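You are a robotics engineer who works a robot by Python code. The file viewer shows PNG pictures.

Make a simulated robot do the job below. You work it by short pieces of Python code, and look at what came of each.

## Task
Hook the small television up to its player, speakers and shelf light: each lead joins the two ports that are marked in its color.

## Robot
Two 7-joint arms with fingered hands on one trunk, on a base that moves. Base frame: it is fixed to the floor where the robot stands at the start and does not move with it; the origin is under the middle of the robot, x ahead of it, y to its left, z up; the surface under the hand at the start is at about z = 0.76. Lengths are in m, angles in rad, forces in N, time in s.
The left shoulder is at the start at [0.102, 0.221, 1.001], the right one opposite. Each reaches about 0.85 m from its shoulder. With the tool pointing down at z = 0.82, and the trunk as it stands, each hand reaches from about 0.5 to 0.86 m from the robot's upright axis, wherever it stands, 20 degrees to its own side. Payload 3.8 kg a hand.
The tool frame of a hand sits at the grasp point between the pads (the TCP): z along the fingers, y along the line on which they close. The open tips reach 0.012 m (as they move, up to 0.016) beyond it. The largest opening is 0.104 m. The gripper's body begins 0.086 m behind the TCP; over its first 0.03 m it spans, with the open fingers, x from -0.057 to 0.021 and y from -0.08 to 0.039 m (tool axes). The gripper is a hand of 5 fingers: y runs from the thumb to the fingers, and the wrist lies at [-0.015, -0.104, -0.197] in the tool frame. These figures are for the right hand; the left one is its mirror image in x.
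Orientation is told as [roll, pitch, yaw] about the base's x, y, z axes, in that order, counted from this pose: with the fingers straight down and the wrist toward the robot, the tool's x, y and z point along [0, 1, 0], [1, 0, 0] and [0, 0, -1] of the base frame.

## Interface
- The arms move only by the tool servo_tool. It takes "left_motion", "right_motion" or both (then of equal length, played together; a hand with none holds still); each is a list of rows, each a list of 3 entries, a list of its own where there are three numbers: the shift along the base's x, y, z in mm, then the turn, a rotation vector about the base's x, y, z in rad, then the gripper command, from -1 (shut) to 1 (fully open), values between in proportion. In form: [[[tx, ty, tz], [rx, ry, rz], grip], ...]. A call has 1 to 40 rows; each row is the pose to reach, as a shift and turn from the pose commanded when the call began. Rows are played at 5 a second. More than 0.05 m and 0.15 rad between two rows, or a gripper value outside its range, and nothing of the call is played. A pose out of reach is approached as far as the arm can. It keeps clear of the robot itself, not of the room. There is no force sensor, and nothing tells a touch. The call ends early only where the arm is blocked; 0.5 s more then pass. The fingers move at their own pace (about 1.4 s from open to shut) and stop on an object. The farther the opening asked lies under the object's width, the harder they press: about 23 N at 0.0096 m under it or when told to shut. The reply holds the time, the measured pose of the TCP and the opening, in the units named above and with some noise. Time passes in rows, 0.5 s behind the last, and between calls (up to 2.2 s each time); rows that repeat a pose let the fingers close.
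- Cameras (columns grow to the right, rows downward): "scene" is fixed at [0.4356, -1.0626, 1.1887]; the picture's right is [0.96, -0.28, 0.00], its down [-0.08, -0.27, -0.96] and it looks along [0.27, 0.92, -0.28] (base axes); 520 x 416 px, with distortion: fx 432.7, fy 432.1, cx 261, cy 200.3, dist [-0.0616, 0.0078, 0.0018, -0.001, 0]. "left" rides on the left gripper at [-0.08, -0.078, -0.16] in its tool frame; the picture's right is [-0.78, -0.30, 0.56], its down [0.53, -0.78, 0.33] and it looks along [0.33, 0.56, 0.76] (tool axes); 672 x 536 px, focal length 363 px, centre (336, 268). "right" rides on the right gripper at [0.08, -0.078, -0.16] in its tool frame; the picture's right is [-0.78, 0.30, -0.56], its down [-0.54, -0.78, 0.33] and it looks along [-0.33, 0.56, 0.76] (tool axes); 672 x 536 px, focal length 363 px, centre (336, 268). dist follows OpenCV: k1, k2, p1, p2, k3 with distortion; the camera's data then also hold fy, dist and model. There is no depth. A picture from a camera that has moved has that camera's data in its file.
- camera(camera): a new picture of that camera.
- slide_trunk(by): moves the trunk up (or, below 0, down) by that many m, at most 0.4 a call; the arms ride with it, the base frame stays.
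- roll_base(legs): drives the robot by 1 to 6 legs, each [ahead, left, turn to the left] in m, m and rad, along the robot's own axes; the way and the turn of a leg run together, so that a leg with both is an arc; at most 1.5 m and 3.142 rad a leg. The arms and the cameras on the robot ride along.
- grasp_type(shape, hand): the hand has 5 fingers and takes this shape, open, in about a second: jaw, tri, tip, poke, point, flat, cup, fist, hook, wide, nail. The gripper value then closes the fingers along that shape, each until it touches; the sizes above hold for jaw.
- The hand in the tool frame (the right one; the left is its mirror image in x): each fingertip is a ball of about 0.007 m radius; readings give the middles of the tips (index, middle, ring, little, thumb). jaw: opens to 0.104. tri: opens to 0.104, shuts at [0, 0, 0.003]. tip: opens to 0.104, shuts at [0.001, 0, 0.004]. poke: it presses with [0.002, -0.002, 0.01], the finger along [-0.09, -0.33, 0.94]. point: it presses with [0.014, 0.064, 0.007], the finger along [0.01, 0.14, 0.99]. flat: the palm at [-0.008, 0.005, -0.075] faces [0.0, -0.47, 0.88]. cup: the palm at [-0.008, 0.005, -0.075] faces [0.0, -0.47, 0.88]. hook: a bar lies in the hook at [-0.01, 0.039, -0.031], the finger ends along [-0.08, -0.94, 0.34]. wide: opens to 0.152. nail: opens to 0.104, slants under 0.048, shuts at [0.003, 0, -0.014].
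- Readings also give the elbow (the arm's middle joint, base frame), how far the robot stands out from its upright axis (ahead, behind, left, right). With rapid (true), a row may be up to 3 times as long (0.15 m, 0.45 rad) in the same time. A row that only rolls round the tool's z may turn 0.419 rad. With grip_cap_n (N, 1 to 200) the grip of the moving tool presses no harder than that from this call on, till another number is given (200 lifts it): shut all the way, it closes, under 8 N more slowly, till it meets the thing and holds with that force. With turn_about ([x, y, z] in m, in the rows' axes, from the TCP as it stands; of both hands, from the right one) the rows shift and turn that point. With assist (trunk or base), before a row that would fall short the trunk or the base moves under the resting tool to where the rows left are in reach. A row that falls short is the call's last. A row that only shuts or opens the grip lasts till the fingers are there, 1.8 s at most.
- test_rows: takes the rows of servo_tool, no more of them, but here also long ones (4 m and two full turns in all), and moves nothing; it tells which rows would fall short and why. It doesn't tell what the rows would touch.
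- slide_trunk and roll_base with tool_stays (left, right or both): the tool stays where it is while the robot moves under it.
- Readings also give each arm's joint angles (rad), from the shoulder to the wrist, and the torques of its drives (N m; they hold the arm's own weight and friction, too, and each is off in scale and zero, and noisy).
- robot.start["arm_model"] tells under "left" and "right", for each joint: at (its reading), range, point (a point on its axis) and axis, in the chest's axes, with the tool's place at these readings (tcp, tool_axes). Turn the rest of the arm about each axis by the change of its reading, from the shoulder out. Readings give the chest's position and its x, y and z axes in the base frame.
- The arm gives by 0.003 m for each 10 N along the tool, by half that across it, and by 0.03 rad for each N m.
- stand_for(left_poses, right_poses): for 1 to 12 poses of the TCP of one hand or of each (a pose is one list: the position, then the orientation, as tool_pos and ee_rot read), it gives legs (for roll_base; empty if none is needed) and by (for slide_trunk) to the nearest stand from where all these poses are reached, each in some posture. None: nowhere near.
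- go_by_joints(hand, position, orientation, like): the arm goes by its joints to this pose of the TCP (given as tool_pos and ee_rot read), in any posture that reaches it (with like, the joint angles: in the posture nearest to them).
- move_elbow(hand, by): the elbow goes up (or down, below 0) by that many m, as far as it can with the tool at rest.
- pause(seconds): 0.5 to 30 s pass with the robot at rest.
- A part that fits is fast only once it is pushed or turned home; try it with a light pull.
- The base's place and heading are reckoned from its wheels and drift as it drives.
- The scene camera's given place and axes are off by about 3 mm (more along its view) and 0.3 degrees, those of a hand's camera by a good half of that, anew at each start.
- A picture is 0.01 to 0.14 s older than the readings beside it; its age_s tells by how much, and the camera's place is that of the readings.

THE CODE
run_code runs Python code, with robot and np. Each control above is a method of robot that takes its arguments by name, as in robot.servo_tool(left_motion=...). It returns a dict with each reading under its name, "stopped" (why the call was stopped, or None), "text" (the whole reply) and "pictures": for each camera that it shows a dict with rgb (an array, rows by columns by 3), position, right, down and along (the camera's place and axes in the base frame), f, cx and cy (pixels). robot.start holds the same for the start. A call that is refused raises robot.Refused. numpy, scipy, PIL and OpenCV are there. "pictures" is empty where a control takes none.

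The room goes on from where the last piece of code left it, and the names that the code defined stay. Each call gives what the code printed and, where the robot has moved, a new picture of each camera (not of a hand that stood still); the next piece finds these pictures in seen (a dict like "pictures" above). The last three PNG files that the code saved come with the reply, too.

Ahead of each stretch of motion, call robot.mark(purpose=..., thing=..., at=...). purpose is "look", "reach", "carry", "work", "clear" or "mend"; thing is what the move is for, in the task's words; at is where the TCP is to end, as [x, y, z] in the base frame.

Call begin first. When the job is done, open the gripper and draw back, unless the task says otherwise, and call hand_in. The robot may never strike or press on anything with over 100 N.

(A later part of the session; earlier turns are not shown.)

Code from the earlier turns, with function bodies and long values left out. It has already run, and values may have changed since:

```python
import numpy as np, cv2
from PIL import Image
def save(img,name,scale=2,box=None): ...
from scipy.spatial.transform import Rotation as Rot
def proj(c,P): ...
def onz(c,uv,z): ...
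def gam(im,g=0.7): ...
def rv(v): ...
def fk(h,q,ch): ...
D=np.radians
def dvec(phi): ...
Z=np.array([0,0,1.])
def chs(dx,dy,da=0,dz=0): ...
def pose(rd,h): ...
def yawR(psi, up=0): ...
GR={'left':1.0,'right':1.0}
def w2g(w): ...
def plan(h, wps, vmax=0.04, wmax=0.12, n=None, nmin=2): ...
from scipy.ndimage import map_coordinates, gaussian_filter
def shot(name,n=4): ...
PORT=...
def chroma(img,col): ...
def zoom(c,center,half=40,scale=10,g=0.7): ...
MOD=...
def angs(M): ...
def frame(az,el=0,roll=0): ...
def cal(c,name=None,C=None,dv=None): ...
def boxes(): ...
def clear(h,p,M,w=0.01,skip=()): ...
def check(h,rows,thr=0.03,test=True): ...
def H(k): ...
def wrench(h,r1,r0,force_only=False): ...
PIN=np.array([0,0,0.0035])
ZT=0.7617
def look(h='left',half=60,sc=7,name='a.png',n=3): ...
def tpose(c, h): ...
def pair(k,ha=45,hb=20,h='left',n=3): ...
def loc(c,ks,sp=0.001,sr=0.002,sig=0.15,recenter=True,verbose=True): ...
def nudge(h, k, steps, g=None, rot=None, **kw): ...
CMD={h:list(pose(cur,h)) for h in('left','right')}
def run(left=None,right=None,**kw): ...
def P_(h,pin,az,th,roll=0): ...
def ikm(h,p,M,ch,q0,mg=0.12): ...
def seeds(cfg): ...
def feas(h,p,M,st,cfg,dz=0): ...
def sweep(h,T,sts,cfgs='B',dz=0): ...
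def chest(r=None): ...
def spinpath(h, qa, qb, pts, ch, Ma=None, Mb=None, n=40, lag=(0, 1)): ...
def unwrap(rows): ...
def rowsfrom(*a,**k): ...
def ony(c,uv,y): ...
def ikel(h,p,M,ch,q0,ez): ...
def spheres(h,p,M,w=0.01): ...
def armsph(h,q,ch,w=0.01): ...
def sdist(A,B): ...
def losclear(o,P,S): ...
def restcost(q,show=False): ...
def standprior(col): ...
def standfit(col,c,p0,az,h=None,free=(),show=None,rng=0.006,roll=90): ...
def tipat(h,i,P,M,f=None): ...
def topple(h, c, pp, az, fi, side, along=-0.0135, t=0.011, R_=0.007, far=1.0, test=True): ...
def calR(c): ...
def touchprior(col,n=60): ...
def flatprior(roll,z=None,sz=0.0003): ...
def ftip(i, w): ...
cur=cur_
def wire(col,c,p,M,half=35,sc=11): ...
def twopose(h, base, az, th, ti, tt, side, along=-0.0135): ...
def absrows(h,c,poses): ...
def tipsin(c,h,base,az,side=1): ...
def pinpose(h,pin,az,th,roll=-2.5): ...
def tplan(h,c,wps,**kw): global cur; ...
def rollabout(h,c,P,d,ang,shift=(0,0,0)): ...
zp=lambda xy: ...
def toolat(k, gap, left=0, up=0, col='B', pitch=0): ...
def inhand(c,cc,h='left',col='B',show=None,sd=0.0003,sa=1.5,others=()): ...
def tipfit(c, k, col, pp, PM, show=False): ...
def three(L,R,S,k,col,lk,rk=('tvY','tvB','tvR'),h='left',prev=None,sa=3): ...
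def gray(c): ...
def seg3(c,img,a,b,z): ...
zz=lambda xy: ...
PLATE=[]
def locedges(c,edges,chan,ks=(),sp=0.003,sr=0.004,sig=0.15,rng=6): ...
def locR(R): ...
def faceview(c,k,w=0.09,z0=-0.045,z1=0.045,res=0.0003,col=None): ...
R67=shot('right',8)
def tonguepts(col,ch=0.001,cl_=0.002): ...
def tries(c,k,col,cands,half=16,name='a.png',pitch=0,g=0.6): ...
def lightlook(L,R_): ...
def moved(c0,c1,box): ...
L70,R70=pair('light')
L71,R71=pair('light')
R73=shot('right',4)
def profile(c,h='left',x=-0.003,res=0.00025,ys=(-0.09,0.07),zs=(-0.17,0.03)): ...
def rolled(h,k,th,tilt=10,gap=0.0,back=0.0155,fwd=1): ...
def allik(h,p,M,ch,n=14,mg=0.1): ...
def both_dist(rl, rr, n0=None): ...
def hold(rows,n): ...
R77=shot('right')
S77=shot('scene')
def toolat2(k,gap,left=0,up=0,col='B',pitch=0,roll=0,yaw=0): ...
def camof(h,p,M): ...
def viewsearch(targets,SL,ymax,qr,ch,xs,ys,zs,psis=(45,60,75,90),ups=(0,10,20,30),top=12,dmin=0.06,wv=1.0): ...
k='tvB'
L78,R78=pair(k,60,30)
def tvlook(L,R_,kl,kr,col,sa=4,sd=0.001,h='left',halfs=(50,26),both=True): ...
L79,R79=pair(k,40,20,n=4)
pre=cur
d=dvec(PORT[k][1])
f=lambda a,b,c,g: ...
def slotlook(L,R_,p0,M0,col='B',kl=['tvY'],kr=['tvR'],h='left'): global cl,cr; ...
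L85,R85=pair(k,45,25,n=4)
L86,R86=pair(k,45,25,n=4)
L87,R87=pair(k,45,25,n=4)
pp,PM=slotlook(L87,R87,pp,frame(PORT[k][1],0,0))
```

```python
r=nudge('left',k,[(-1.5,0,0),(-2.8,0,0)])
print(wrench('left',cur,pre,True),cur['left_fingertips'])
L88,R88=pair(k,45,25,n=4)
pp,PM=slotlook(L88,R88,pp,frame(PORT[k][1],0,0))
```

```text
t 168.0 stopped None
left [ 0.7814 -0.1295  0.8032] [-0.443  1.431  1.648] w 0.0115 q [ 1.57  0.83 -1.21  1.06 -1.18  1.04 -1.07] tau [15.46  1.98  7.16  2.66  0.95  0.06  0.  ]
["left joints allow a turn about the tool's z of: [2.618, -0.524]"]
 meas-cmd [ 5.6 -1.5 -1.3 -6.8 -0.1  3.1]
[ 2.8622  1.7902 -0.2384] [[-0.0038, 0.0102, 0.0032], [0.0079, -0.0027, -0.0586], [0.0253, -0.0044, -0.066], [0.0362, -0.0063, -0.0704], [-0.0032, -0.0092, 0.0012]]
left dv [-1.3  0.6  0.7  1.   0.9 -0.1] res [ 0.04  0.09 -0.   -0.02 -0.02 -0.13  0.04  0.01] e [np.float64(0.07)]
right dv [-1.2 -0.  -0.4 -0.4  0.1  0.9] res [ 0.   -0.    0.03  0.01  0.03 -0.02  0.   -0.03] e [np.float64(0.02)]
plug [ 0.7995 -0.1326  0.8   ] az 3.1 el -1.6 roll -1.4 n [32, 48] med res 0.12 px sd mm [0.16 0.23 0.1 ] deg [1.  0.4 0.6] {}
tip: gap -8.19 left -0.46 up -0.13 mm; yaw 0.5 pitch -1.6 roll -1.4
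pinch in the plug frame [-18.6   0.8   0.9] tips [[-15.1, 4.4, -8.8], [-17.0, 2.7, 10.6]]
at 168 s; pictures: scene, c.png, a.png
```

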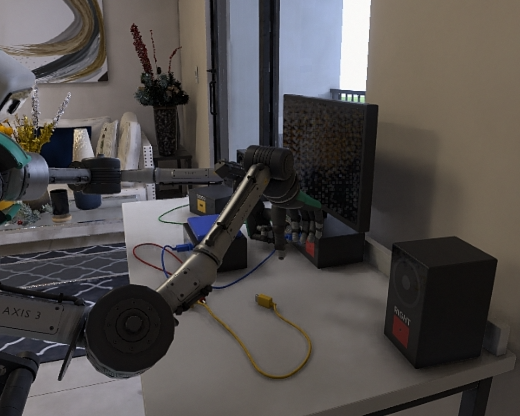

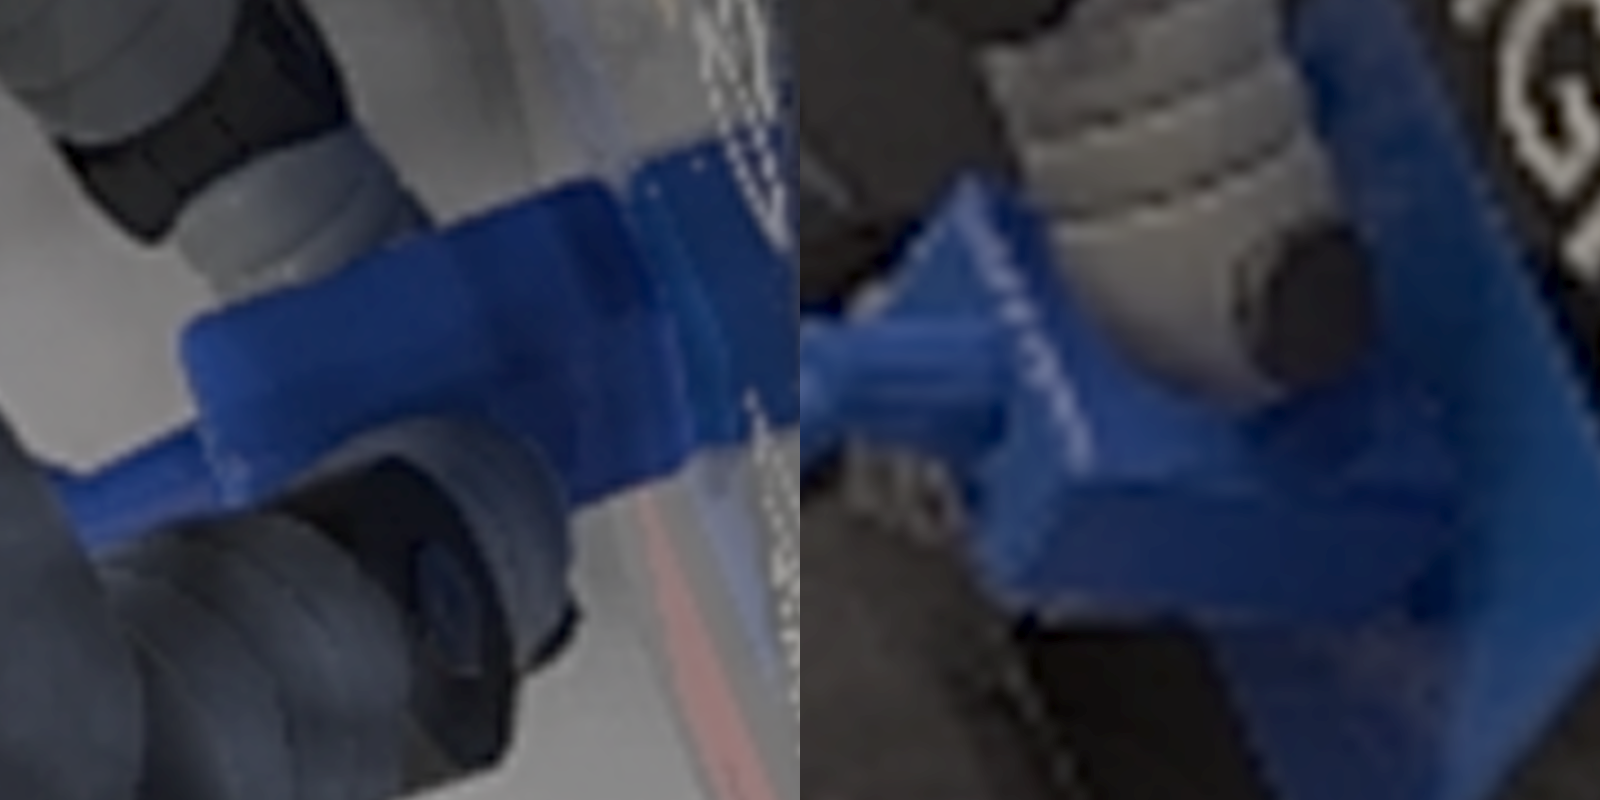

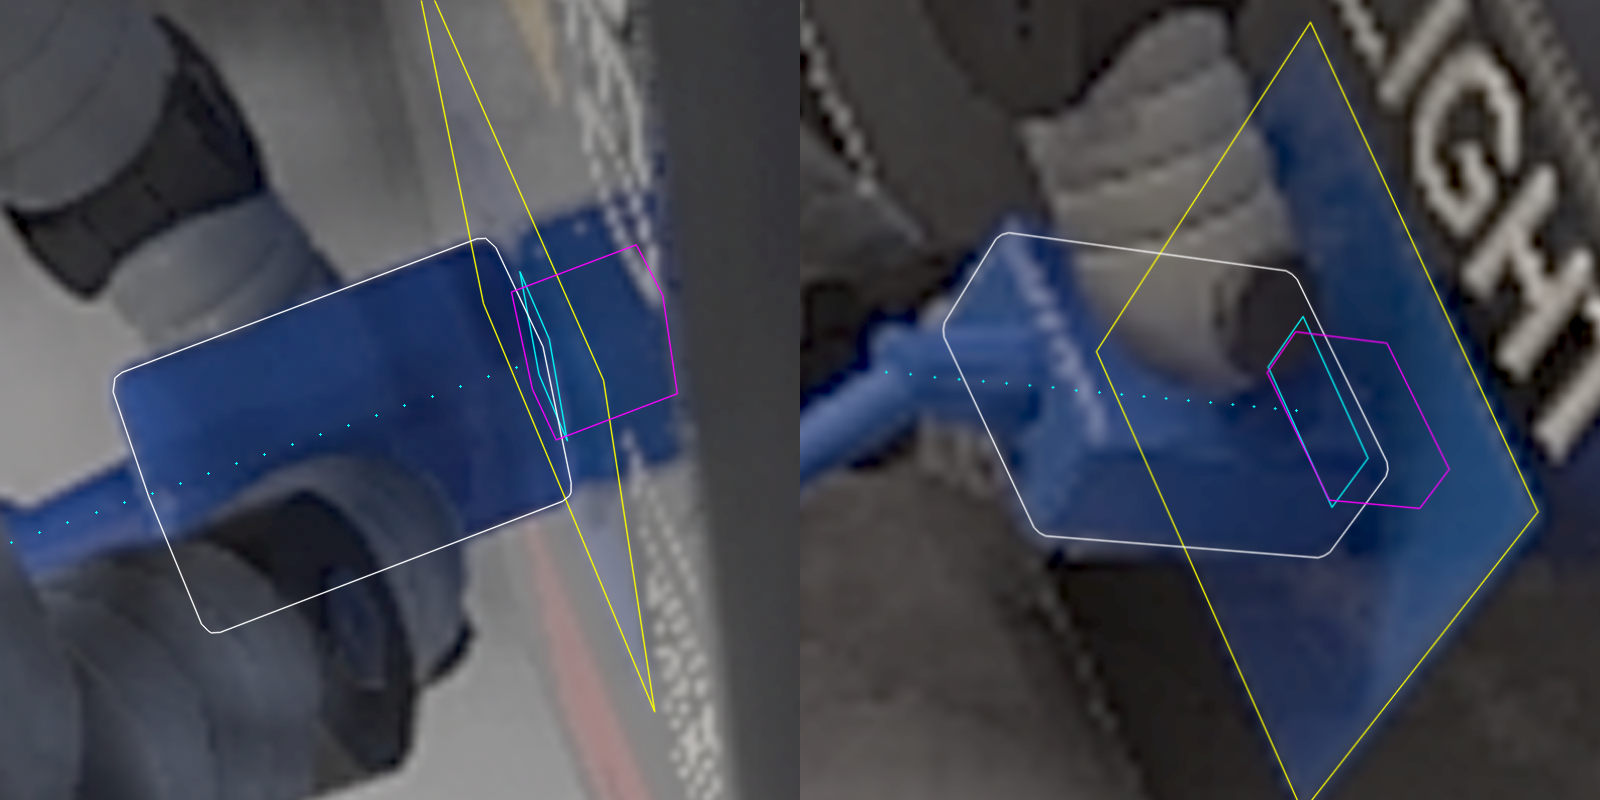

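```python
from scipy.ndimage import distance_transform_edt
def cordmap(c,col,thr):
    m=chroma(c['rgb'],col)>thr; return distance_transform_edt(~m)-distance_transform_edt(m)
cA=cal(L78); cB=cal(R77); loc(R77,['tvY','tvB','tvR'],sp=0.003,sr=0.004); cB=cal(R77); cC=cal(L88); cD=cal(L71)
print([np.percentile(chroma(c['rgb'],'G'),99.9) for c in(cA,cB,cC,cD)])
views=[(cA,12),(cB,6),(cC,12),(cD,10)]; maps=[cordmap(c,'G',t) for c,t in views]
d=dvec(2.63); u=dvec(92.63); GC=[]
for a in np.arange(0.04,0.2,0.01):
    l,v=np.meshgrid(np.arange(-0.03,0.09,0.0005),np.arange(-0.037,0.03,0.0005)); X=H('tvG')-a*d+l[...,None]*u+v[...,None]*Z; tot=0; n=0
    for (c,_),m in zip(views,maps):
        uv=proj(c,X); ins=(uv[...,0]>1)&(uv[...,0]<670)&(uv[...,1]>1)&(uv[...,1]<534)
        tot=tot+np.where(ins,np.clip(map_coordinates(m,[uv[...,1],uv[...,0]],order=1,mode='nearest'),-1.5,4),1.0)
    i=np.unravel_index(tot.argmin(),tot.shape); print('a %.0f l %.1f v %.1f cost %.1f'%(a*1000,l[i]*1000,v[i]*1000,tot[i])); GC.append(X[i])
GC=np.array(GC)
S88=shot('scene'); save(gam(R88['rgb']),'a.png',2); save(gam(S88['rgb']),'b.png',5,(110,200,400,400))
```

```text
right dv [-1.2  0.3 -0.2  1.5  0.5 -0.9] res [ 0.02 -0.07  0.16 -0.01 -0.17 -0.1  -0.1  -0.03  0.21 -0.01  0.06 -0.02  0.01 -0.07 -0.08 -0.06 -0.05 -0.02 -0.03 -0.09 -0.1  -0.04 -0.12 -0.09] e [np.float64(0.05), np.float64(0.04), np.float64(0.04)]
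[np.float64(55.0), np.float64(29.0), np.float64(63.0), np.float64(47.5)]
a 40 l 4.0 v -1.0 cost -5.9
a 50 l 12.0 v -5.5 cost -3.1
a 60 l 25.0 v -10.5 cost -0.5
a 70 l 28.0 v -11.5 cost -0.9
a 80 l 35.5 v -14.5 cost -0.9
a 90 l 37.5 v -15.5 cost -0.5
a 100 l 27.0 v -8.5 cost 4.0
a 110 l 70.5 v -37.0 cost 4.5
a 120 l 74.5 v -37.0 cost 4.5
a 130 l 78.0 v -37.0 cost 4.5
a 140 l 81.0 v -37.0 cost 4.5
a 150 l 86.5 v -37.0 cost 4.5
a 160 l 89.5 v -36.0 cost 4.5
a 170 l 89.5 v -32.5 cost 4.5
a 180 l 89.5 v -29.0 cost 4.5
a 190 l 89.5 v 29.5 cost 2.5
at 168 s; pictures: a.png, b.png
```

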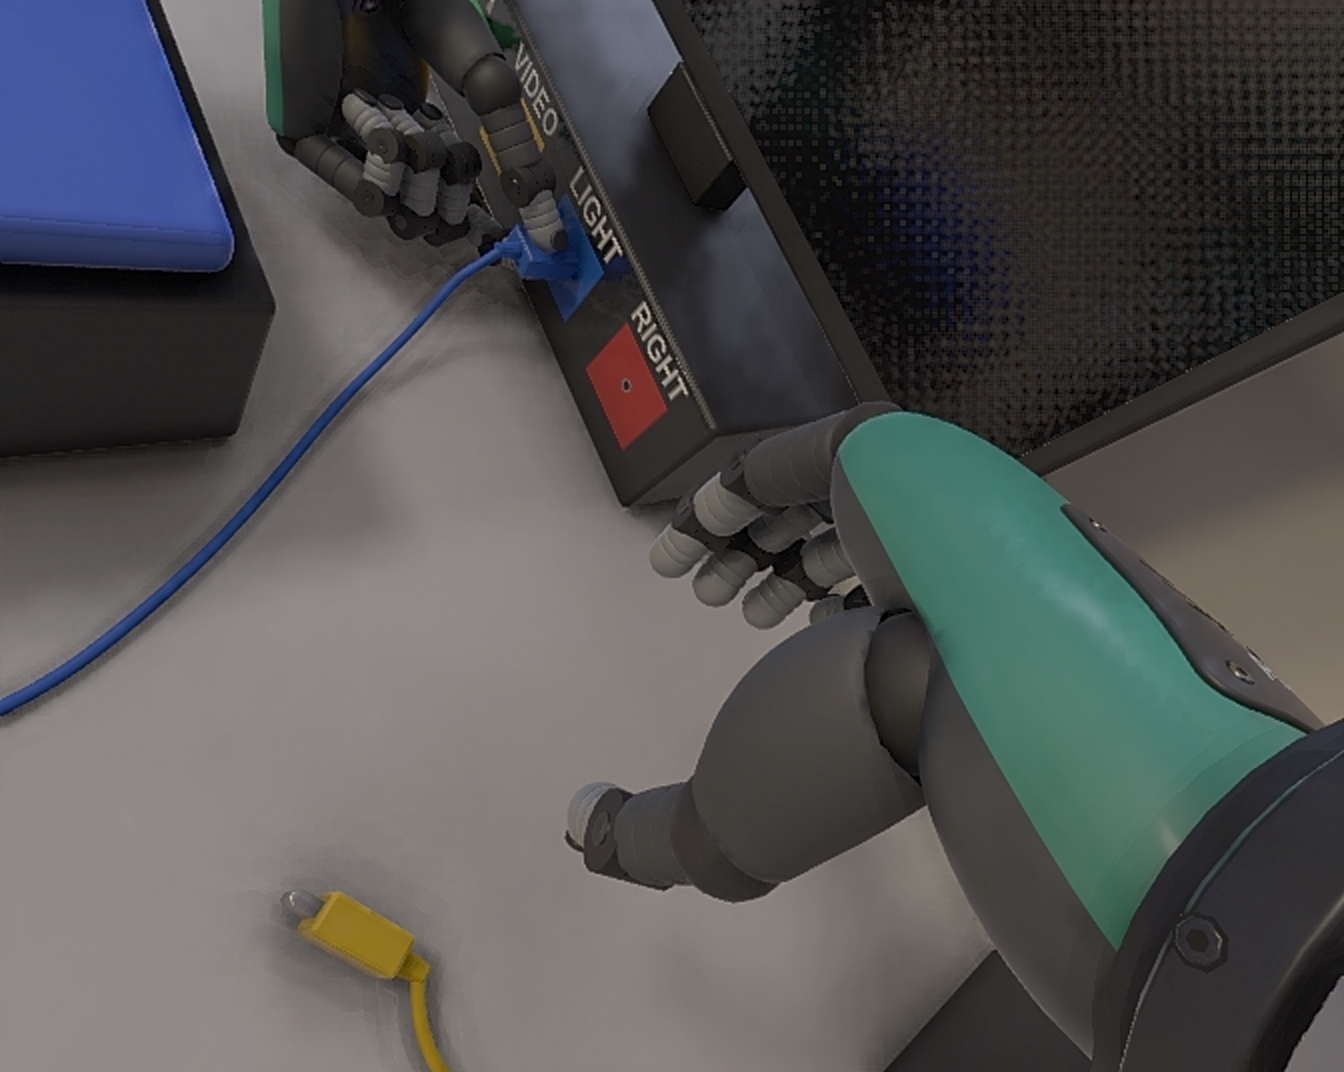

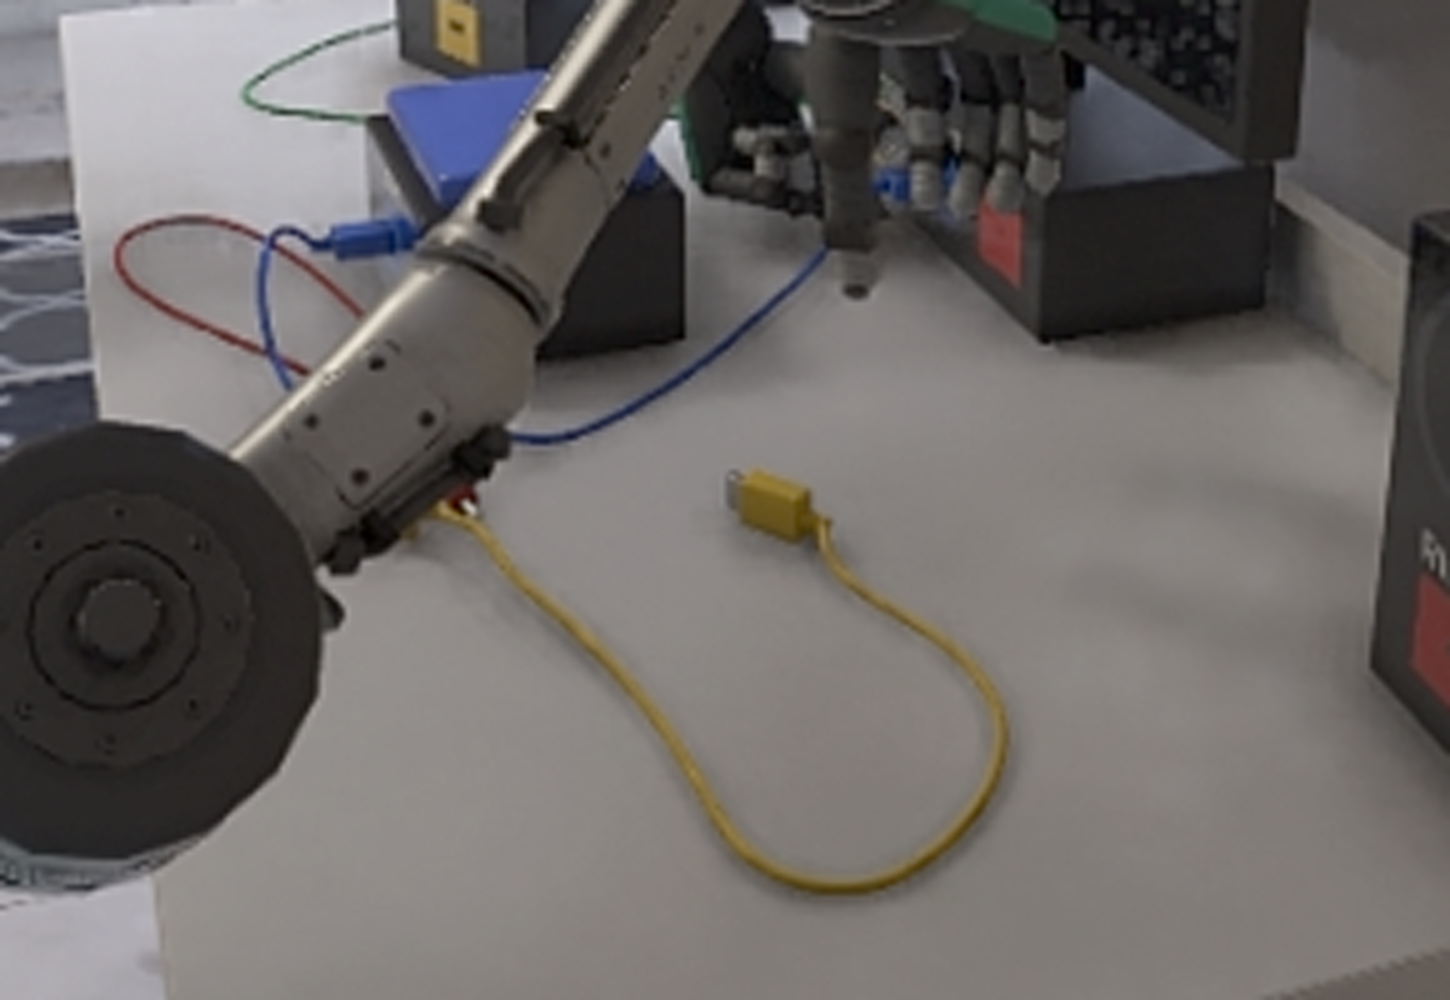

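```python
ch=chest(); ql=np.array(cur['left_joint angles']); qr=np.array(cur['right_joint angles'])
def best(h,p,M,ch,qs):
    out=[]
    for q0 in qs:
        q,e=ikm(h,p,M,ch,np.array(q0,float)); out.append((round(e,3),q))
    return min(out,key=lambda x:x[0])
y2pin=np.array([0.505,-0.325,ZT+0.011]); y1pin=np.array([0.646,-0.366,ZT+0.011])
for q7 in(2.5,-2.5):
    p,M=pinpose('left',y2pin,180,36,10); q,e=ikm('left',p,M,ch,np.array([2.0,0.3,-1.8,1.4,-1.6,1.2,q7])); print('L y2',round(e,3),q.round(2),fk('left',q,ch)[2][[3,5]].round(2).tolist(),{a:(round(float(b[0]),3),b[1]) for a,b in clear('left',p,M,0.022).items() if b[0]<0.03})
print('all',[q.round(2).tolist() for q in allik('left',p,M,ch,10)])
seedsR=[[1.6,0.3,-1.2,1.4,1.0,-1.3,x] for x in(-2.5,0,2.5)]
for st in[(0.0265,-0.364,0),(0.05,-0.2,0),(0.05,-0.1,0),(0.05,0,0)]:
    c_=chs(st[0],st[1],D(st[2])); print(st)
    T={'y1':pinpose('right',y1pin,118,32,-10),'player':rolled('right','player',32,10,0.012),'r1':P_('right',np.array([0.53,-0.30,ZT+0.008]),-77,30),'r2':P_('right',np.array([0.48,-0.305,ZT+0.008]),-95,30),
       'tvR':P_('right',H('tvR')-0.015*dvec(2.6),2.6,32),'spkR':P_('right',H('spkR')-0.015*dvec(-2.5),-2.5,32)}
    for n,(p,M) in T.items():
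        print('  ',n,[(q.round(1).tolist()) for q,e in [ikm('right',p,M,c_,np.array(s,float)) for s in seedsR+[[1.6,0.3,-1.2,1.4,-1.6,1.2,x] for x in(-2.5,0,2.5)]] if e<0.002])
```

```text
L y2 0.0 [ 1.57  0.63 -1.35  1.39 -0.83  1.42  2.38] [[0.37, 0.0, 0.92], [0.64, -0.2, 0.91]] {'light': (-0.004, 22), 'table': (0.0, 0)}
L y2 0.181 [ 1.01  0.29 -0.44  1.92 -1.54  1.89 -2.88] [[0.33, -0.07, 0.8], [0.53, -0.23, 1.01]] {'light': (-0.004, 22), 'table': (0.0, 0)}
all [[1.36, 0.57, -1.04, 1.39, -1.05, 1.55, 2.47], [1.56, 0.63, -1.35, 1.39, 2.31, -1.43, -0.76], [1.6, 0.64, -1.4, 1.39, -0.8, 1.41, 2.36], [1.12, 0.37, -0.61, 1.39, -1.39, 1.8, 2.56], [1.78, 0.64, -1.67, 1.39, -0.61, 1.32, 2.26]]
(0.0265, -0.364, 0)
   y1 [[2.0, 0.7, -1.9, 1.6, -1.2, 0.3, -2.9], [1.2, 0.6, -0.8, 1.6, 1.3, -0.9, 0.3], [1.5, 0.7, -1.2, 1.6, 1.5, -0.7, 0.4], [1.4, 0.7, -1.1, 1.6, -1.7, 0.7, -2.8], [1.9, 0.7, -1.8, 1.6, -1.3, 0.4, -2.8], [2.2, 0.6, -2.2, 1.6, -0.5, 0.2, 2.9]]
   player []
   r1 []
   r2 []
   tvR []
   spkR [[1.4, 0.1, -0.6, 1.0, -0.2, -1.7, 2.1], [1.9, 0.3, -1.6, 1.0, 0.7, -1.6, 2.5], [1.8, 0.3, -1.5, 1.0, -2.5, 1.7, -0.7], [2.0, 0.3, -1.9, 1.0, -2.2, 1.5, -0.5], [2.1, 0.2, -2.1, 1.0, -2.0, 1.5, -0.5]]
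(0.05, -0.2, 0)
   y1 [[0.9, 0.8, -0.4, 1.7, 1.5, -1.1, -0.0], [1.3, 1.1, -1.1, 1.7, 2.0, -0.7, -0.1], [1.8, 1.1, -1.7, 1.7, -0.9, 0.6, 2.9]]
   player []
   r1 [[2.2, 0.1, -2.2, 1.3, 2.2, -1.9, -2.2], [2.2, 0.1, -2.2, 1.3, 2.2, -1.9, -2.2], [2.2, 0.1, -2.2, 1.3, -0.9, 1.9, 1.0], [2.2, 0.1, -2.2, 1.3, -0.9, 1.9, 1.0]]
   r2 [[2.1, 0.3, -2.0, 1.5, 2.3, -1.9, -1.7], [2.1, 0.3, -2.0, 1.5, 2.3, -1.9, -1.7], [2.1, 0.3, -2.0, 1.5, -0.9, 1.9, 1.4], [2.1, 0.3, -2.0, 1.5, -0.9, 1.9, 1.4]]
   tvR [[1.7, -0.2, -1.4, 0.7, 0.5, -1.7, 2.5], [1.8, -0.2, -1.6, 0.7, 0.8, -1.7, 2.6], [1.9, -0.2, -1.7, 0.7, -2.3, 1.7, -0.6], [1.9, -0.2, -1.8, 0.7, -2.2, 1.6, -0.5], [1.6, -0.3, -0.9, 0.7, -0.0, -1.8, 2.3]]
   spkR [[1.3, 0.5, -0.5, 1.3, -0.0, -1.7, 1.9], [1.8, 0.7, -1.5, 1.3, 0.7, -1.5, 2.4], [1.8, 0.7, -1.6, 1.3, -2.4, 1.5, -0.7], [2.1, 0.7, -2.0, 1.3, -2.2, 1.4, -0.6], [2.2, 0.7, -2.2, 1.3, -2.1, 1.3, -0.6]]
(0.05, -0.1, 0)
   y1 [[0.8, 0.8, -0.2, 1.5, 1.6, -1.3, -0.3], [1.1, 1.2, -0.8, 1.5, 2.1, -1.0, -0.4], [1.0, 1.1, -0.6, 1.5, -1.2, 1.0, 2.8]]
   player [[1.0, -0.3, -0.7, 1.5, 0.6, -1.4, 2.6], [1.3, -0.0, -1.1, 1.5, 1.0, -1.1, 2.8], [1.7, 0.1, -1.5, 1.4, -1.8, 0.8, -0.1], [1.7, 0.1, -1.6, 1.4, -1.8, 0.8, -0.1], [1.7, 0.1, -1.6, 1.4, -1.7, 0.7, -0.1]]
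   r1 [[2.2, 0.4, -2.2, 1.5, 2.1, -1.9, -2.2], [2.2, 0.4, -2.2, 1.5, 2.1, -1.9, -2.2], [2.3, 0.3, -2.3, 1.5, -1.0, 1.8, 0.9], [2.2, 0.4, -2.2, 1.5, -1.1, 1.9, 0.9]]
   r2 [[2.2, 0.5, -2.1, 1.7, 2.2, -1.9, -1.9], [2.2, 0.5, -2.1, 1.7, 2.2, -1.9, -1.9], [2.2, 0.5, -2.1, 1.7, -0.9, 1.9, 1.3], [2.2, 0.5, -2.1, 1.7, -1.0, 1.9, 1.3]]
   tvR [[1.4, 0.0, -0.8, 1.1, -0.2, -1.8, 2.2], [1.9, 0.2, -1.7, 1.1, 0.8, -1.7, 2.6], [1.9, 0.2, -1.8, 1.1, -2.2, 1.7, -0.5], [2.0, 0.2, -1.8, 1.1, -2.2, 1.6, -0.5], [1.6, 0.1, -1.2, 1.1, 0.3, -1.8, 2.4]]
   spkR [[1.3, 0.6, -0.5, 1.2, 0.1, -1.5, 1.9], [1.7, 0.9, -1.4, 1.2, 0.6, -1.4, 2.2], [1.8, 0.9, -1.5, 1.2, -2.4, 1.4, -0.9], [2.0, 0.9, -1.8, 1.2, -2.3, 1.3, -0.8], [2.1, 0.8, -2.1, 1.2, -2.2, 1.2, -0.8]]
(0.05, 0, 0)
   y1 [[0.9, 0.9, -0.2, 1.2, 1.8, -1.4, -0.5], [1.0, 1.1, -0.5, 1.2, 2.0, -1.3, -0.6], [0.9, 1.0, -0.3, 1.2, -1.2, 1.3, 2.6]]
   player [[0.9, -0.0, -0.6, 1.7, 0.8, -1.5, 2.6], [1.2, 0.2, -1.0, 1.7, 1.0, -1.2, 2.8], [1.5, 0.4, -1.3, 1.7, -1.9, 0.9, -0.2], [1.6, 0.4, -1.4, 1.7, -1.8, 0.9, -0.2], [1.7, 0.4, -1.5, 1.7, -1.8, 0.8, -0.2]]
   r1 [[2.3, 0.6, -2.3, 1.7, 2.0, -1.9, -2.4], [2.3, 0.6, -2.3, 1.7, 1.9, -1.9, -2.3], [2.3, 0.6, -2.3, 1.7, -1.2, 1.9, 0.8], [2.3, 0.6, -2.3, 1.7, -1.2, 1.9, 0.8]]
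   r2 [[2.3, 0.7, -2.3, 1.7, 2.1, -1.9, -2.1], [2.3, 0.7, -2.3, 1.7, 2.1, -1.9, -2.1], [2.3, 0.7, -2.3, 1.7, -1.0, 1.9, 1.1], [2.3, 0.7, -2.3, 1.7, -1.1, 1.9, 1.1]]
   tvR [[1.3, 0.2, -0.6, 1.3, -0.2, -1.8, 2.0], [1.9, 0.5, -1.6, 1.3, 0.8, -1.6, 2.6], [1.8, 0.5, -1.5, 1.3, -2.5, 1.7, -0.6], [2.0, 0.4, -1.9, 1.3, -2.2, 1.5, -0.5], [1.6, 0.4, -1.3, 1.3, 0.5, -1.8, 2.4]]
   spkR [[1.3, 0.7, -0.4, 0.9, 0.1, -1.3, 1.7], [1.7, 0.9, -1.4, 0.9, 0.7, -1.2, 2.0], [1.8, 0.9, -1.4, 0.9, -2.4, 1.2, -1.1], [1.9, 0.9, -1.7, 0.9, -2.3, 1.1, -1.1], [2.0, 0.9, -2.0, 0.9, -2.1, 1.0, -1.0]]
at 168 s; pictures: none, as the robot has not moved
```

```python
g=onz(cB,(40+360/3,0+355/3),ZT+0.0103); print(g)
py2,My2=standfit('Y',cB,g,178,show='a.png',rng=0.004)
for th in(22,25,28,31):
    for ro in(5,8):
        p,M=pinpose('left',py2-dvec(angs(My2)[0])*0.015+Z*0.001,angs(My2)[0],th,ro); q,e=ikm('left',p,M,ch,np.array([2.0,0.6,-1.9,1.4,-0.6,1.3,2.2]))
        print(th,ro,round(e,3),q.round(2),fk('left',q,ch)[2][[3,5]].round(2).tolist(),{a:(round(float(b[0]),3),b[1]) for a,b in clear('left',p,M,0.022).items() if b[0]<0.04})
save(gam(R77['rgb']),'b.png',10,(125,85,225,165))
```

```text
[ 0.4918 -0.3256  0.772 ]
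plug [ 0.4904 -0.3246  0.7719] az -161.7 el -0.0 roll 90.0 n [98] med res 0.01 px sd mm [0.25 0.51 0.06] deg [0.3 2.1 0.2] {}
22 5 0.0 [ 2.14  0.85 -2.02  1.84 -0.71  0.77  2.51] [[0.34, 0.06, 1.04], [0.55, -0.18, 0.94]] {'light': (0.013, 21), 'table': (0.002, 0)}
22 8 0.0 [ 2.06  0.9  -1.95  1.85 -0.73  0.76  2.48] [[0.34, 0.07, 1.02], [0.55, -0.17, 0.94]] {'light': (0.006, 21), 'table': (0.001, 0)}
25 5 0.0 [ 2.15  0.83 -2.05  1.8  -0.62  0.8   2.46] [[0.35, 0.05, 1.04], [0.56, -0.18, 0.94]] {'light': (0.009, 21), 'table': (0.002, 0)}
25 8 0.0 [ 2.06  0.88 -1.96  1.81 -0.65  0.8   2.44] [[0.34, 0.06, 1.02], [0.56, -0.17, 0.93]] {'light': (0.002, 21), 'table': (0.001, 0)}
28 5 0.0 [ 2.12  0.82 -2.03  1.75 -0.58  0.84  2.44] [[0.35, 0.05, 1.03], [0.57, -0.17, 0.93]] {'light': (0.005, 21), 'table': (0.002, 0)}
28 8 0.0 [ 2.05  0.86 -1.97  1.76 -0.59  0.84  2.41] [[0.34, 0.06, 1.02], [0.57, -0.17, 0.93]] {'light': (-0.002, 21), 'table': (0.001, 0)}
31 5 0.0 [ 2.19  0.76 -2.16  1.71 -0.4   0.85  2.34] [[0.36, 0.04, 1.05], [0.58, -0.17, 0.93]] {'light': (0.0, 21), 'table': (0.002, 0)}
31 8 0.0 [ 2.05  0.83 -1.99  1.72 -0.52  0.87  2.37] [[0.35, 0.05, 1.02], [0.58, -0.16, 0.92]] {'light': (-0.006, 21), 'table': (0.001, 0)}
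at 168 s; pictures: a.png, b.png
```

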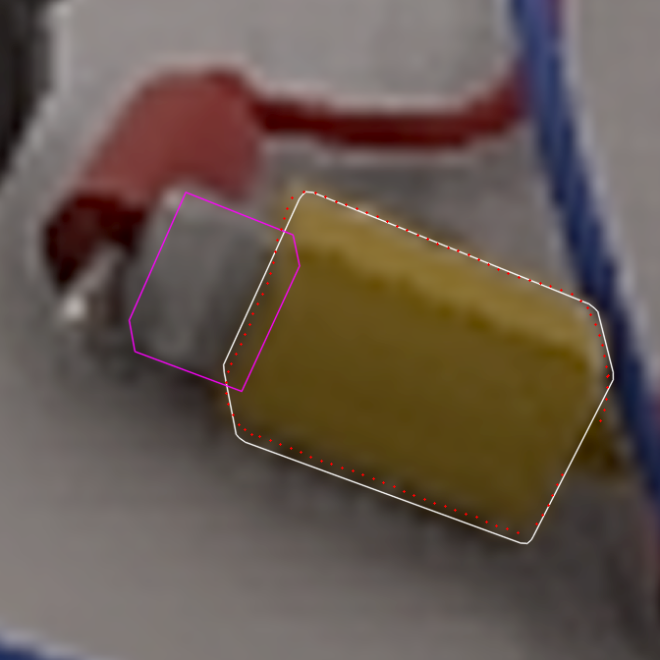

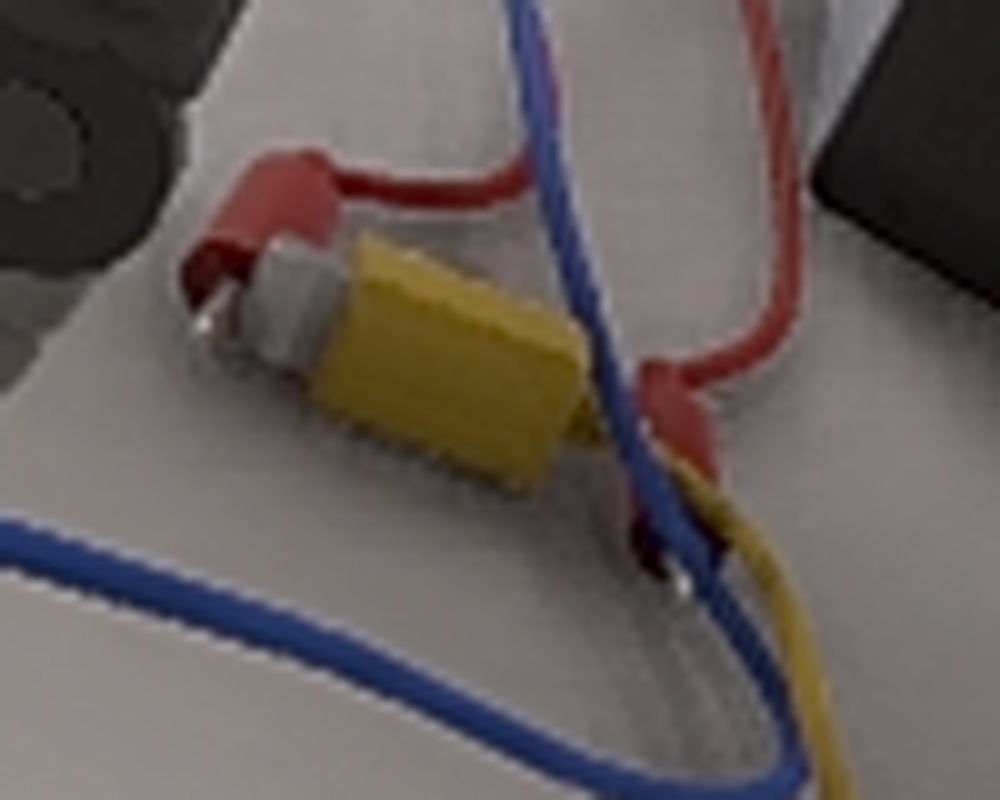

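```python
c73=cal(R73,dv=R70.get('dv')*0); g=onz(c73,(415/2,702/2),ZT+0.0103); print(g)
pa,Ma=standfit('Y',c73,g,180,show='a.png',rng=0.004,free=('L','w','t'))
cc=cal(R88); g=onz(cc,(318/2,915/2),ZT+0.0103); pa1,Ma1=standfit('Y',cc,g,118,show='b.png',rng=0.004,free=('L','w','t'))
cc=cal(L88); g=onz(cc,(228,467),ZT+0.0103); print(g)
# the light's real outline
print(np.array(PLATE).round(3).tolist())
im,T=zoom(cB,proj(cB,np.array([0.59,-0.16,0.82])),60,7)
for P in ([0.535,-0.205,ZT],[0.535,-0.205,0.838],[0.652,-0.2,0.838],[0.652,-0.2,ZT],[0.543,-0.195,0.851]): cv2.circle(im,tuple(int(x) for x in T(proj(cB,np.array(P)))),3,(255,255,0),-1)
Image.fromarray(im).save('c.png')
```

```text
[ 0.4909 -0.3226  0.772 ]
plug [ 0.4889 -0.3228  0.7719] az -163.3 el -0.0 roll 90.0 n [134] med res 0.01 px sd mm [0.17 0.11 0.06] deg [0.3 0.3 0.2] {'L': np.float64(0.0273), 'w': np.float64(0.0191), 't': np.float64(0.0115)}
plug [ 0.6393 -0.3543  0.772 ] az 127.5 el 0.0 roll 90.0 n [95] med res 0.00 px sd mm [0.09 0.1  0.06] deg [0.3 0.2 0.2] {'L': np.float64(0.0271), 'w': np.float64(0.0061), 't': np.float64(0.0116)}
[ 0.6404 -0.3502  0.772 ]
[[[0.538, -0.097, 0.842], [0.542, -0.176, 0.842]], [[0.558, -0.195, 0.842], [0.595, -0.193, 0.842]], [[0.555, -0.066, 0.851], [0.615, -0.062, 0.851]], [[0.633, -0.08, 0.851], [0.636, -0.133, 0.851]]]
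at 168 s; pictures: a.png, b.png, c.png
```

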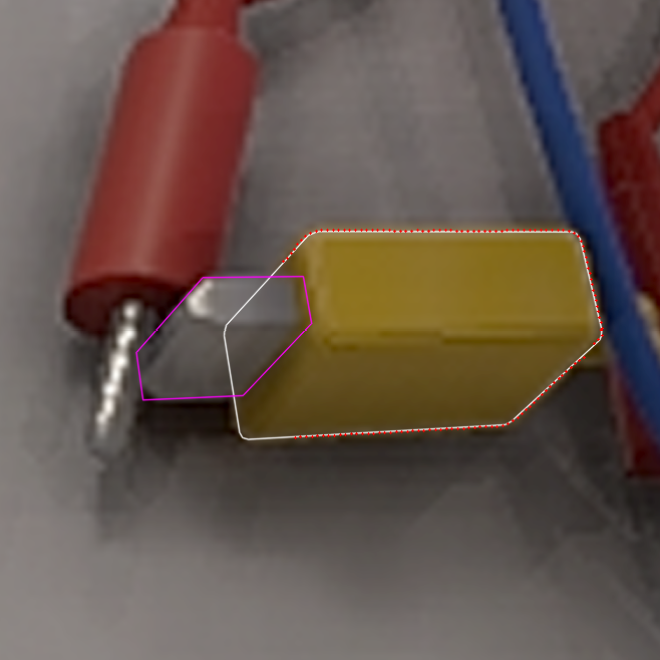

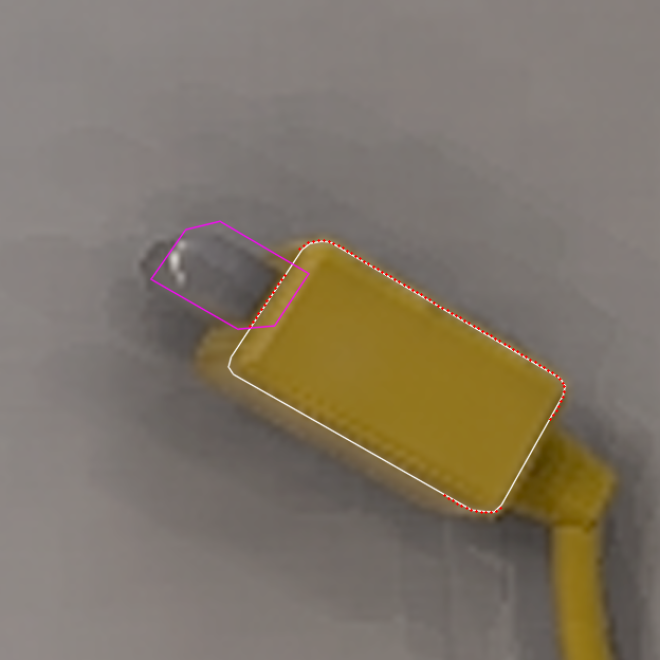

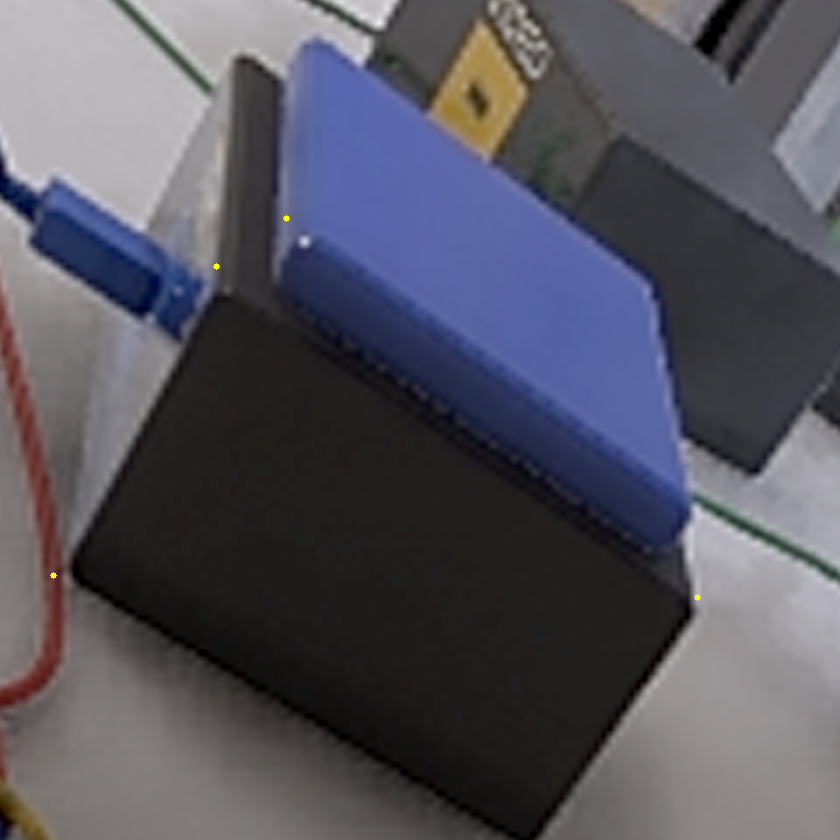

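```python
MOD['Y'].update(L=0.0272,w=0.0197,t=0.0110)
_boxes=boxes
def boxes():
    B=_boxes(); c,phi,hs=B['light']
    B['light']=(np.r_[c[:2]+[0.001,0],(ZT+0.836)/2],phi,np.array([0.058,0.075,(0.836-ZT)/2]))
    B['lighttop']=(np.r_[c[:2]+[0.001,0],0.843],phi,np.array([0.051,0.067,0.0075]))
    return B
py2=pa; azy=-163.3
for th in(24,27,30):
    for ro in(6,9):
        for dz in(0,-6):
            p,M=pinpose('left',py2-dvec(azy)*0.016+Z*0.0015,azy+dz,th,ro)
            print(th,ro,dz,{a:(round(float(b[0]),3),b[1]) for a,b in clear('left',p,M,0.022).items() if b[0]<0.04 and a!='table'})
for c in (R73,R67):
    pass
# hand model against a picture of the hand from its thumb side
im=cv2.resize(gam(R77['rgb']),None,fx=2,fy=2); im2=cv2.resize(gam(S77['rgb'])[150:380,0:250],None,fx=4,fy=4)
cs=cal(S77)
for s_ in spheres('left',*pose(S77['cur'],'left'),0.008):
    uv=(proj(cs,s_[:3])-[0,150]+0.5)*4; rr_=s_[3]*cs['f']/((s_[:3]-cs['position'])@cs['along'])*4; cv2.circle(im2,(int(uv[0]),int(uv[1])),int(rr_),(255,255,0),1)
Image.fromarray(im2).save('a.png')
```

```text
24 6 0 {'light': (0.023, 21), 'lighttop': (0.014, 21)}
24 6 -6 {'light': (0.025, 21), 'lighttop': (0.018, 21)}
24 9 0 {'light': (0.017, 21), 'lighttop': (0.007, 21)}
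24 9 -6 {'light': (0.019, 21), 'lighttop': (0.011, 21)}
27 6 0 {'light': (0.018, 21), 'lighttop': (0.01, 21)}
27 6 -6 {'light': (0.021, 21), 'lighttop': (0.015, 21)}
27 9 0 {'light': (0.013, 21), 'lighttop': (0.004, 21)}
27 9 -6 {'light': (0.015, 21), 'lighttop': (0.008, 21)}
30 6 0 {'light': (0.014, 21), 'lighttop': (0.006, 21)}
30 6 -6 {'light': (0.018, 21), 'lighttop': (0.012, 21)}
30 9 0 {'light': (0.008, 21), 'lighttop': (-0.0, 21)}
30 9 -6 {'light': (0.011, 21), 'lighttop': (0.005, 21)}
at 168 s; pictures: a.png
```

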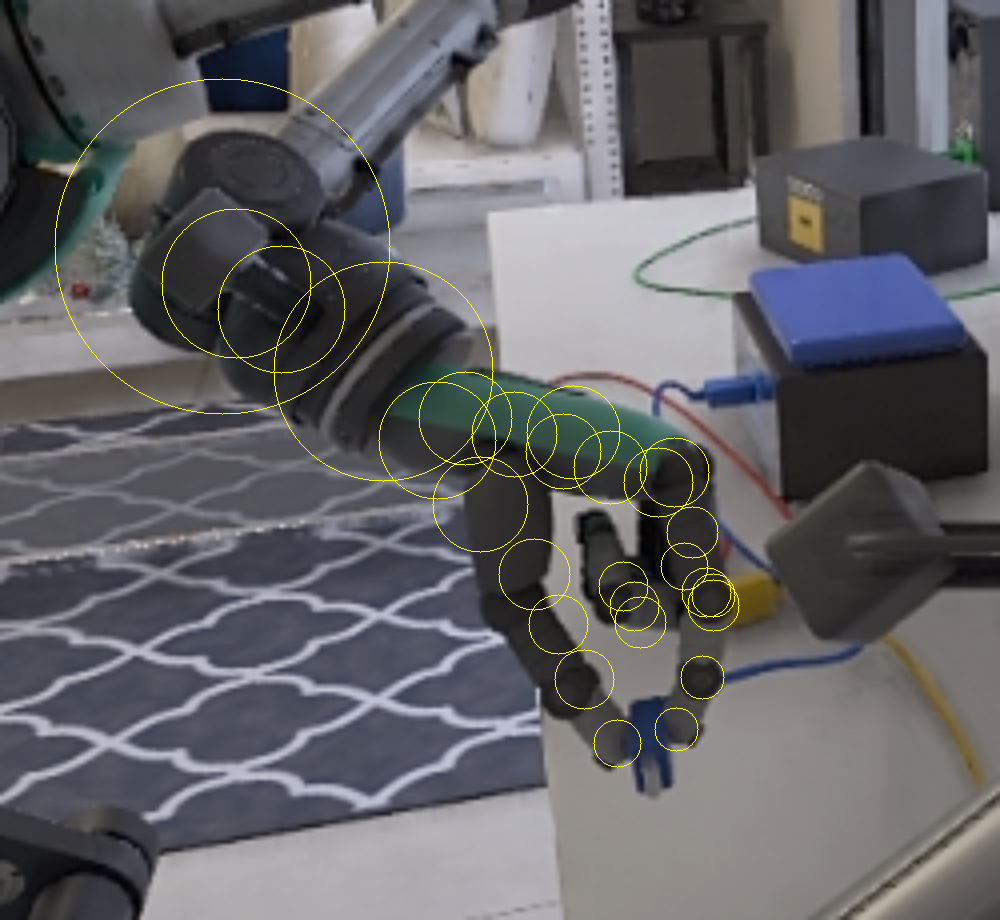

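```python
p0,M0=tpose(L88,'left'); d=dvec(2.63); u=dvec(92.63); Pp=p0+M0@PIN; g25=w2g(0.025)
def rolledpose(ang,sh): 
    A=rv(d*D(ang)); return Pp+A@(p0-Pp)+np.array(sh)/1000,A@M0
rel_=[rolledpose(2,d*1.2+Z*0.5)+(g25,),rolledpose(6,d*1.2+Z*0.5)+(g25,),rolledpose(9,u*12+Z*1+d*0.5)+(g25,),rolledpose(12,u*27+Z*5)+(g25,)]
pk,Mk=pinpose('left',py2-dvec(azy)*0.016+Z*0.0015,azy-4,25,7); ph_=pk-Mk[:,2]*0.042
qb,e=ikm('left',ph_,Mk,ch,np.array([2.1,0.85,-2.0,1.8,-0.6,0.8,2.45])); p1,M1=rel_[-1][:2]; qa,e2=ikm('left',p1,M1,ch,ql); print(qa.round(2),qb.round(2))
poses=spinpath('left',qa,qb,[p1,p1+[0,0.004,0.05],[0.745,-0.125,0.925],[0.64,-0.235,0.945],[0.535,-0.305,0.885],ph_],ch,M1,Mk,n=60,lag=(0.1,0.93))
keep=GR['left']; GR['left']=g25; r2=rowsfrom('left',poses,w2g(0.028),vmax=0.04,wmax=0.135,start=(p1,M1)); GR['left']=keep
rl=absrows('left',L88,rel_+[(p1+np.array(t)/1000,rv(w)@M1,g) for t,w,g in r2])
rr=hold(plan('right',[(np.array([0.665,-0.53,0.90]),yawR(62,13),None)],vmax=0.03),len(rl))
check('left',rl,test=False); both_dist(rl,rr); print(robot.test_rows(left_motion=rl,right_motion=rr)['text'].split('\n')[:-1])
for i in range(0,len(rl),3): print(i,{a:round(float(b[0]),3) for a,b in clear('left',p0+np.array(rl[i][0])/1000,rv(rl[i][1])@M0,0.022).items() if b[0]<0.04})
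```

```text
[ 1.7   0.85 -1.34  1.08 -1.32  1.09 -1.  ] [ 2.11  0.82 -1.92  1.68 -0.59  0.99  2.39]
35 rows; clearance {'tvbase': (0.0074, 'part', 6, 'row', 0), 'table': (0.0052, 'part', 8, 'row', 0)}
arm distance [0.17 0.19 0.22 0.26 0.28 0.3  0.33 0.35 0.36 0.36 0.35 0.33 0.32 0.31 0.29 0.28 0.27 0.26 0.25 0.24 0.23 0.22 0.21 0.21 0.2  0.19 0.19 0.19 0.18
 0.18 0.18 0.18 0.18 0.19 0.19]
end q [ 2.1   0.82 -1.9   1.68 -0.6   0.99  2.39] [ 1.28  0.58 -0.36  1.53  1.38 -1.53 -0.55]
['every row is in reach', 'left fingertips at the last pose, as now bent (base frame): [[0.517, -0.32, 0.815], [0.548, -0.294, 0.864], [0.566, -0.288, 0.863], [0.577, -0.284, 0.862], [0.514, -0.301, 0.814]]']
0 {'light': 0.032, 'tvbase': 0.008, 'table': 0.005, 'lighttop': 0.036}
3 {'light': 0.034, 'tvbase': 0.009, 'table': 0.015, 'lighttop': 0.04}
6 {'tvbase': 0.021}
9 {}
12 {}
15 {}
18 {}
21 {}
24 {}
27 {}
30 {}
33 {}
at 168 s; pictures: scene
```

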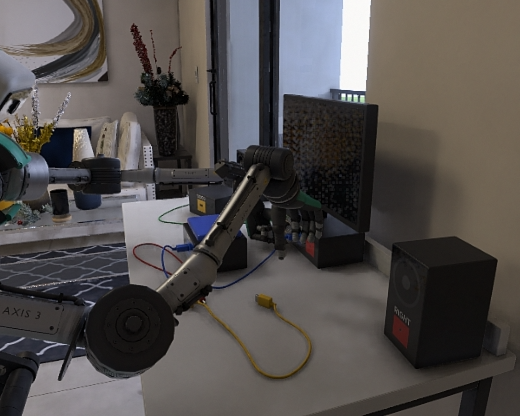

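```python
def rebase(rows,r0):
    t0,w0=np.array(r0[0]),rv(r0[1]); return unwrap([[[float(a) for a in np.array(t)-t0],[float(a) for a in Rot.from_matrix(rv(w)@w0.T).as_rotvec()],g] for t,w,g in rows])
robot.mark(purpose='clear',thing='blue lead plug in the TV',at=[float(a) for a in p1])
r=run(left=rl[:2]); print(cur['left_fingertips'])
if cur['left_width']>0.02:
    robot.mark(purpose='reach',thing='a plug of the yellow lead',at=[float(a) for a in ph_])
    r=run(left=rebase(rl[2:],rl[1]),right=rr[:-2])
    for h_ in('left','right'): CMD[h_]=list(pose(cur,h_))
    L89=look('left',70,6); R89=shot('right'); S89=shot('scene')
```

```text
t 168.9 stopped None
left [ 0.7785 -0.1295  0.8025] [-0.443  1.321  1.647] w 0.0206 q [ 1.62  0.84 -1.26  1.1  -1.28  1.06 -1.  ] tau [15.73  2.37  7.5   1.32  0.46 -0.47  0.02]
["left joints allow a turn about the tool's z of: [2.793, -0.524]"]
 meas-cmd [ 1.5 -1.5 -2.9 -1.8  3.2  2.3]
[[-0.0018, 0.0155, 0.003], [0.0085, -0.003, -0.0586], [0.0255, -0.0053, -0.0645], [0.0368, -0.0061, -0.0698], [-0.003, -0.0132, 0.0027]]
t 176.1 stopped None
left [ 0.5197 -0.3101  0.8147] [-0.435 -0.126 -1.349] w 0.0291 q [ 1.86  0.86 -1.6   1.7  -0.81  1.08  2.52] tau [12.58  0.58  8.65  0.56  0.67 -0.39  0.06]
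right [ 0.6658 -0.5312  0.9006] [-0.003 -0.232  1.079] w 0.0602 q [ 1.28  0.59 -0.37  1.53  1.4  -1.52 -0.54] tau [14.67  2.82  6.77  4.41  0.61  0.82 -0.12]
["left joints allow a turn about the tool's z of: [1.745, -0.349]", "right joints allow a turn about the tool's z of: [3.665, -1.222]"]
 meas-cmd [ 2.7 -2.1 -2.2  2.   5.8  1.4]
 meas-cmd [-1.8  0.1 -0.1  0.2 -3.5 -3.2]
at 176 s; pictures: scene, right, left, a.png
```

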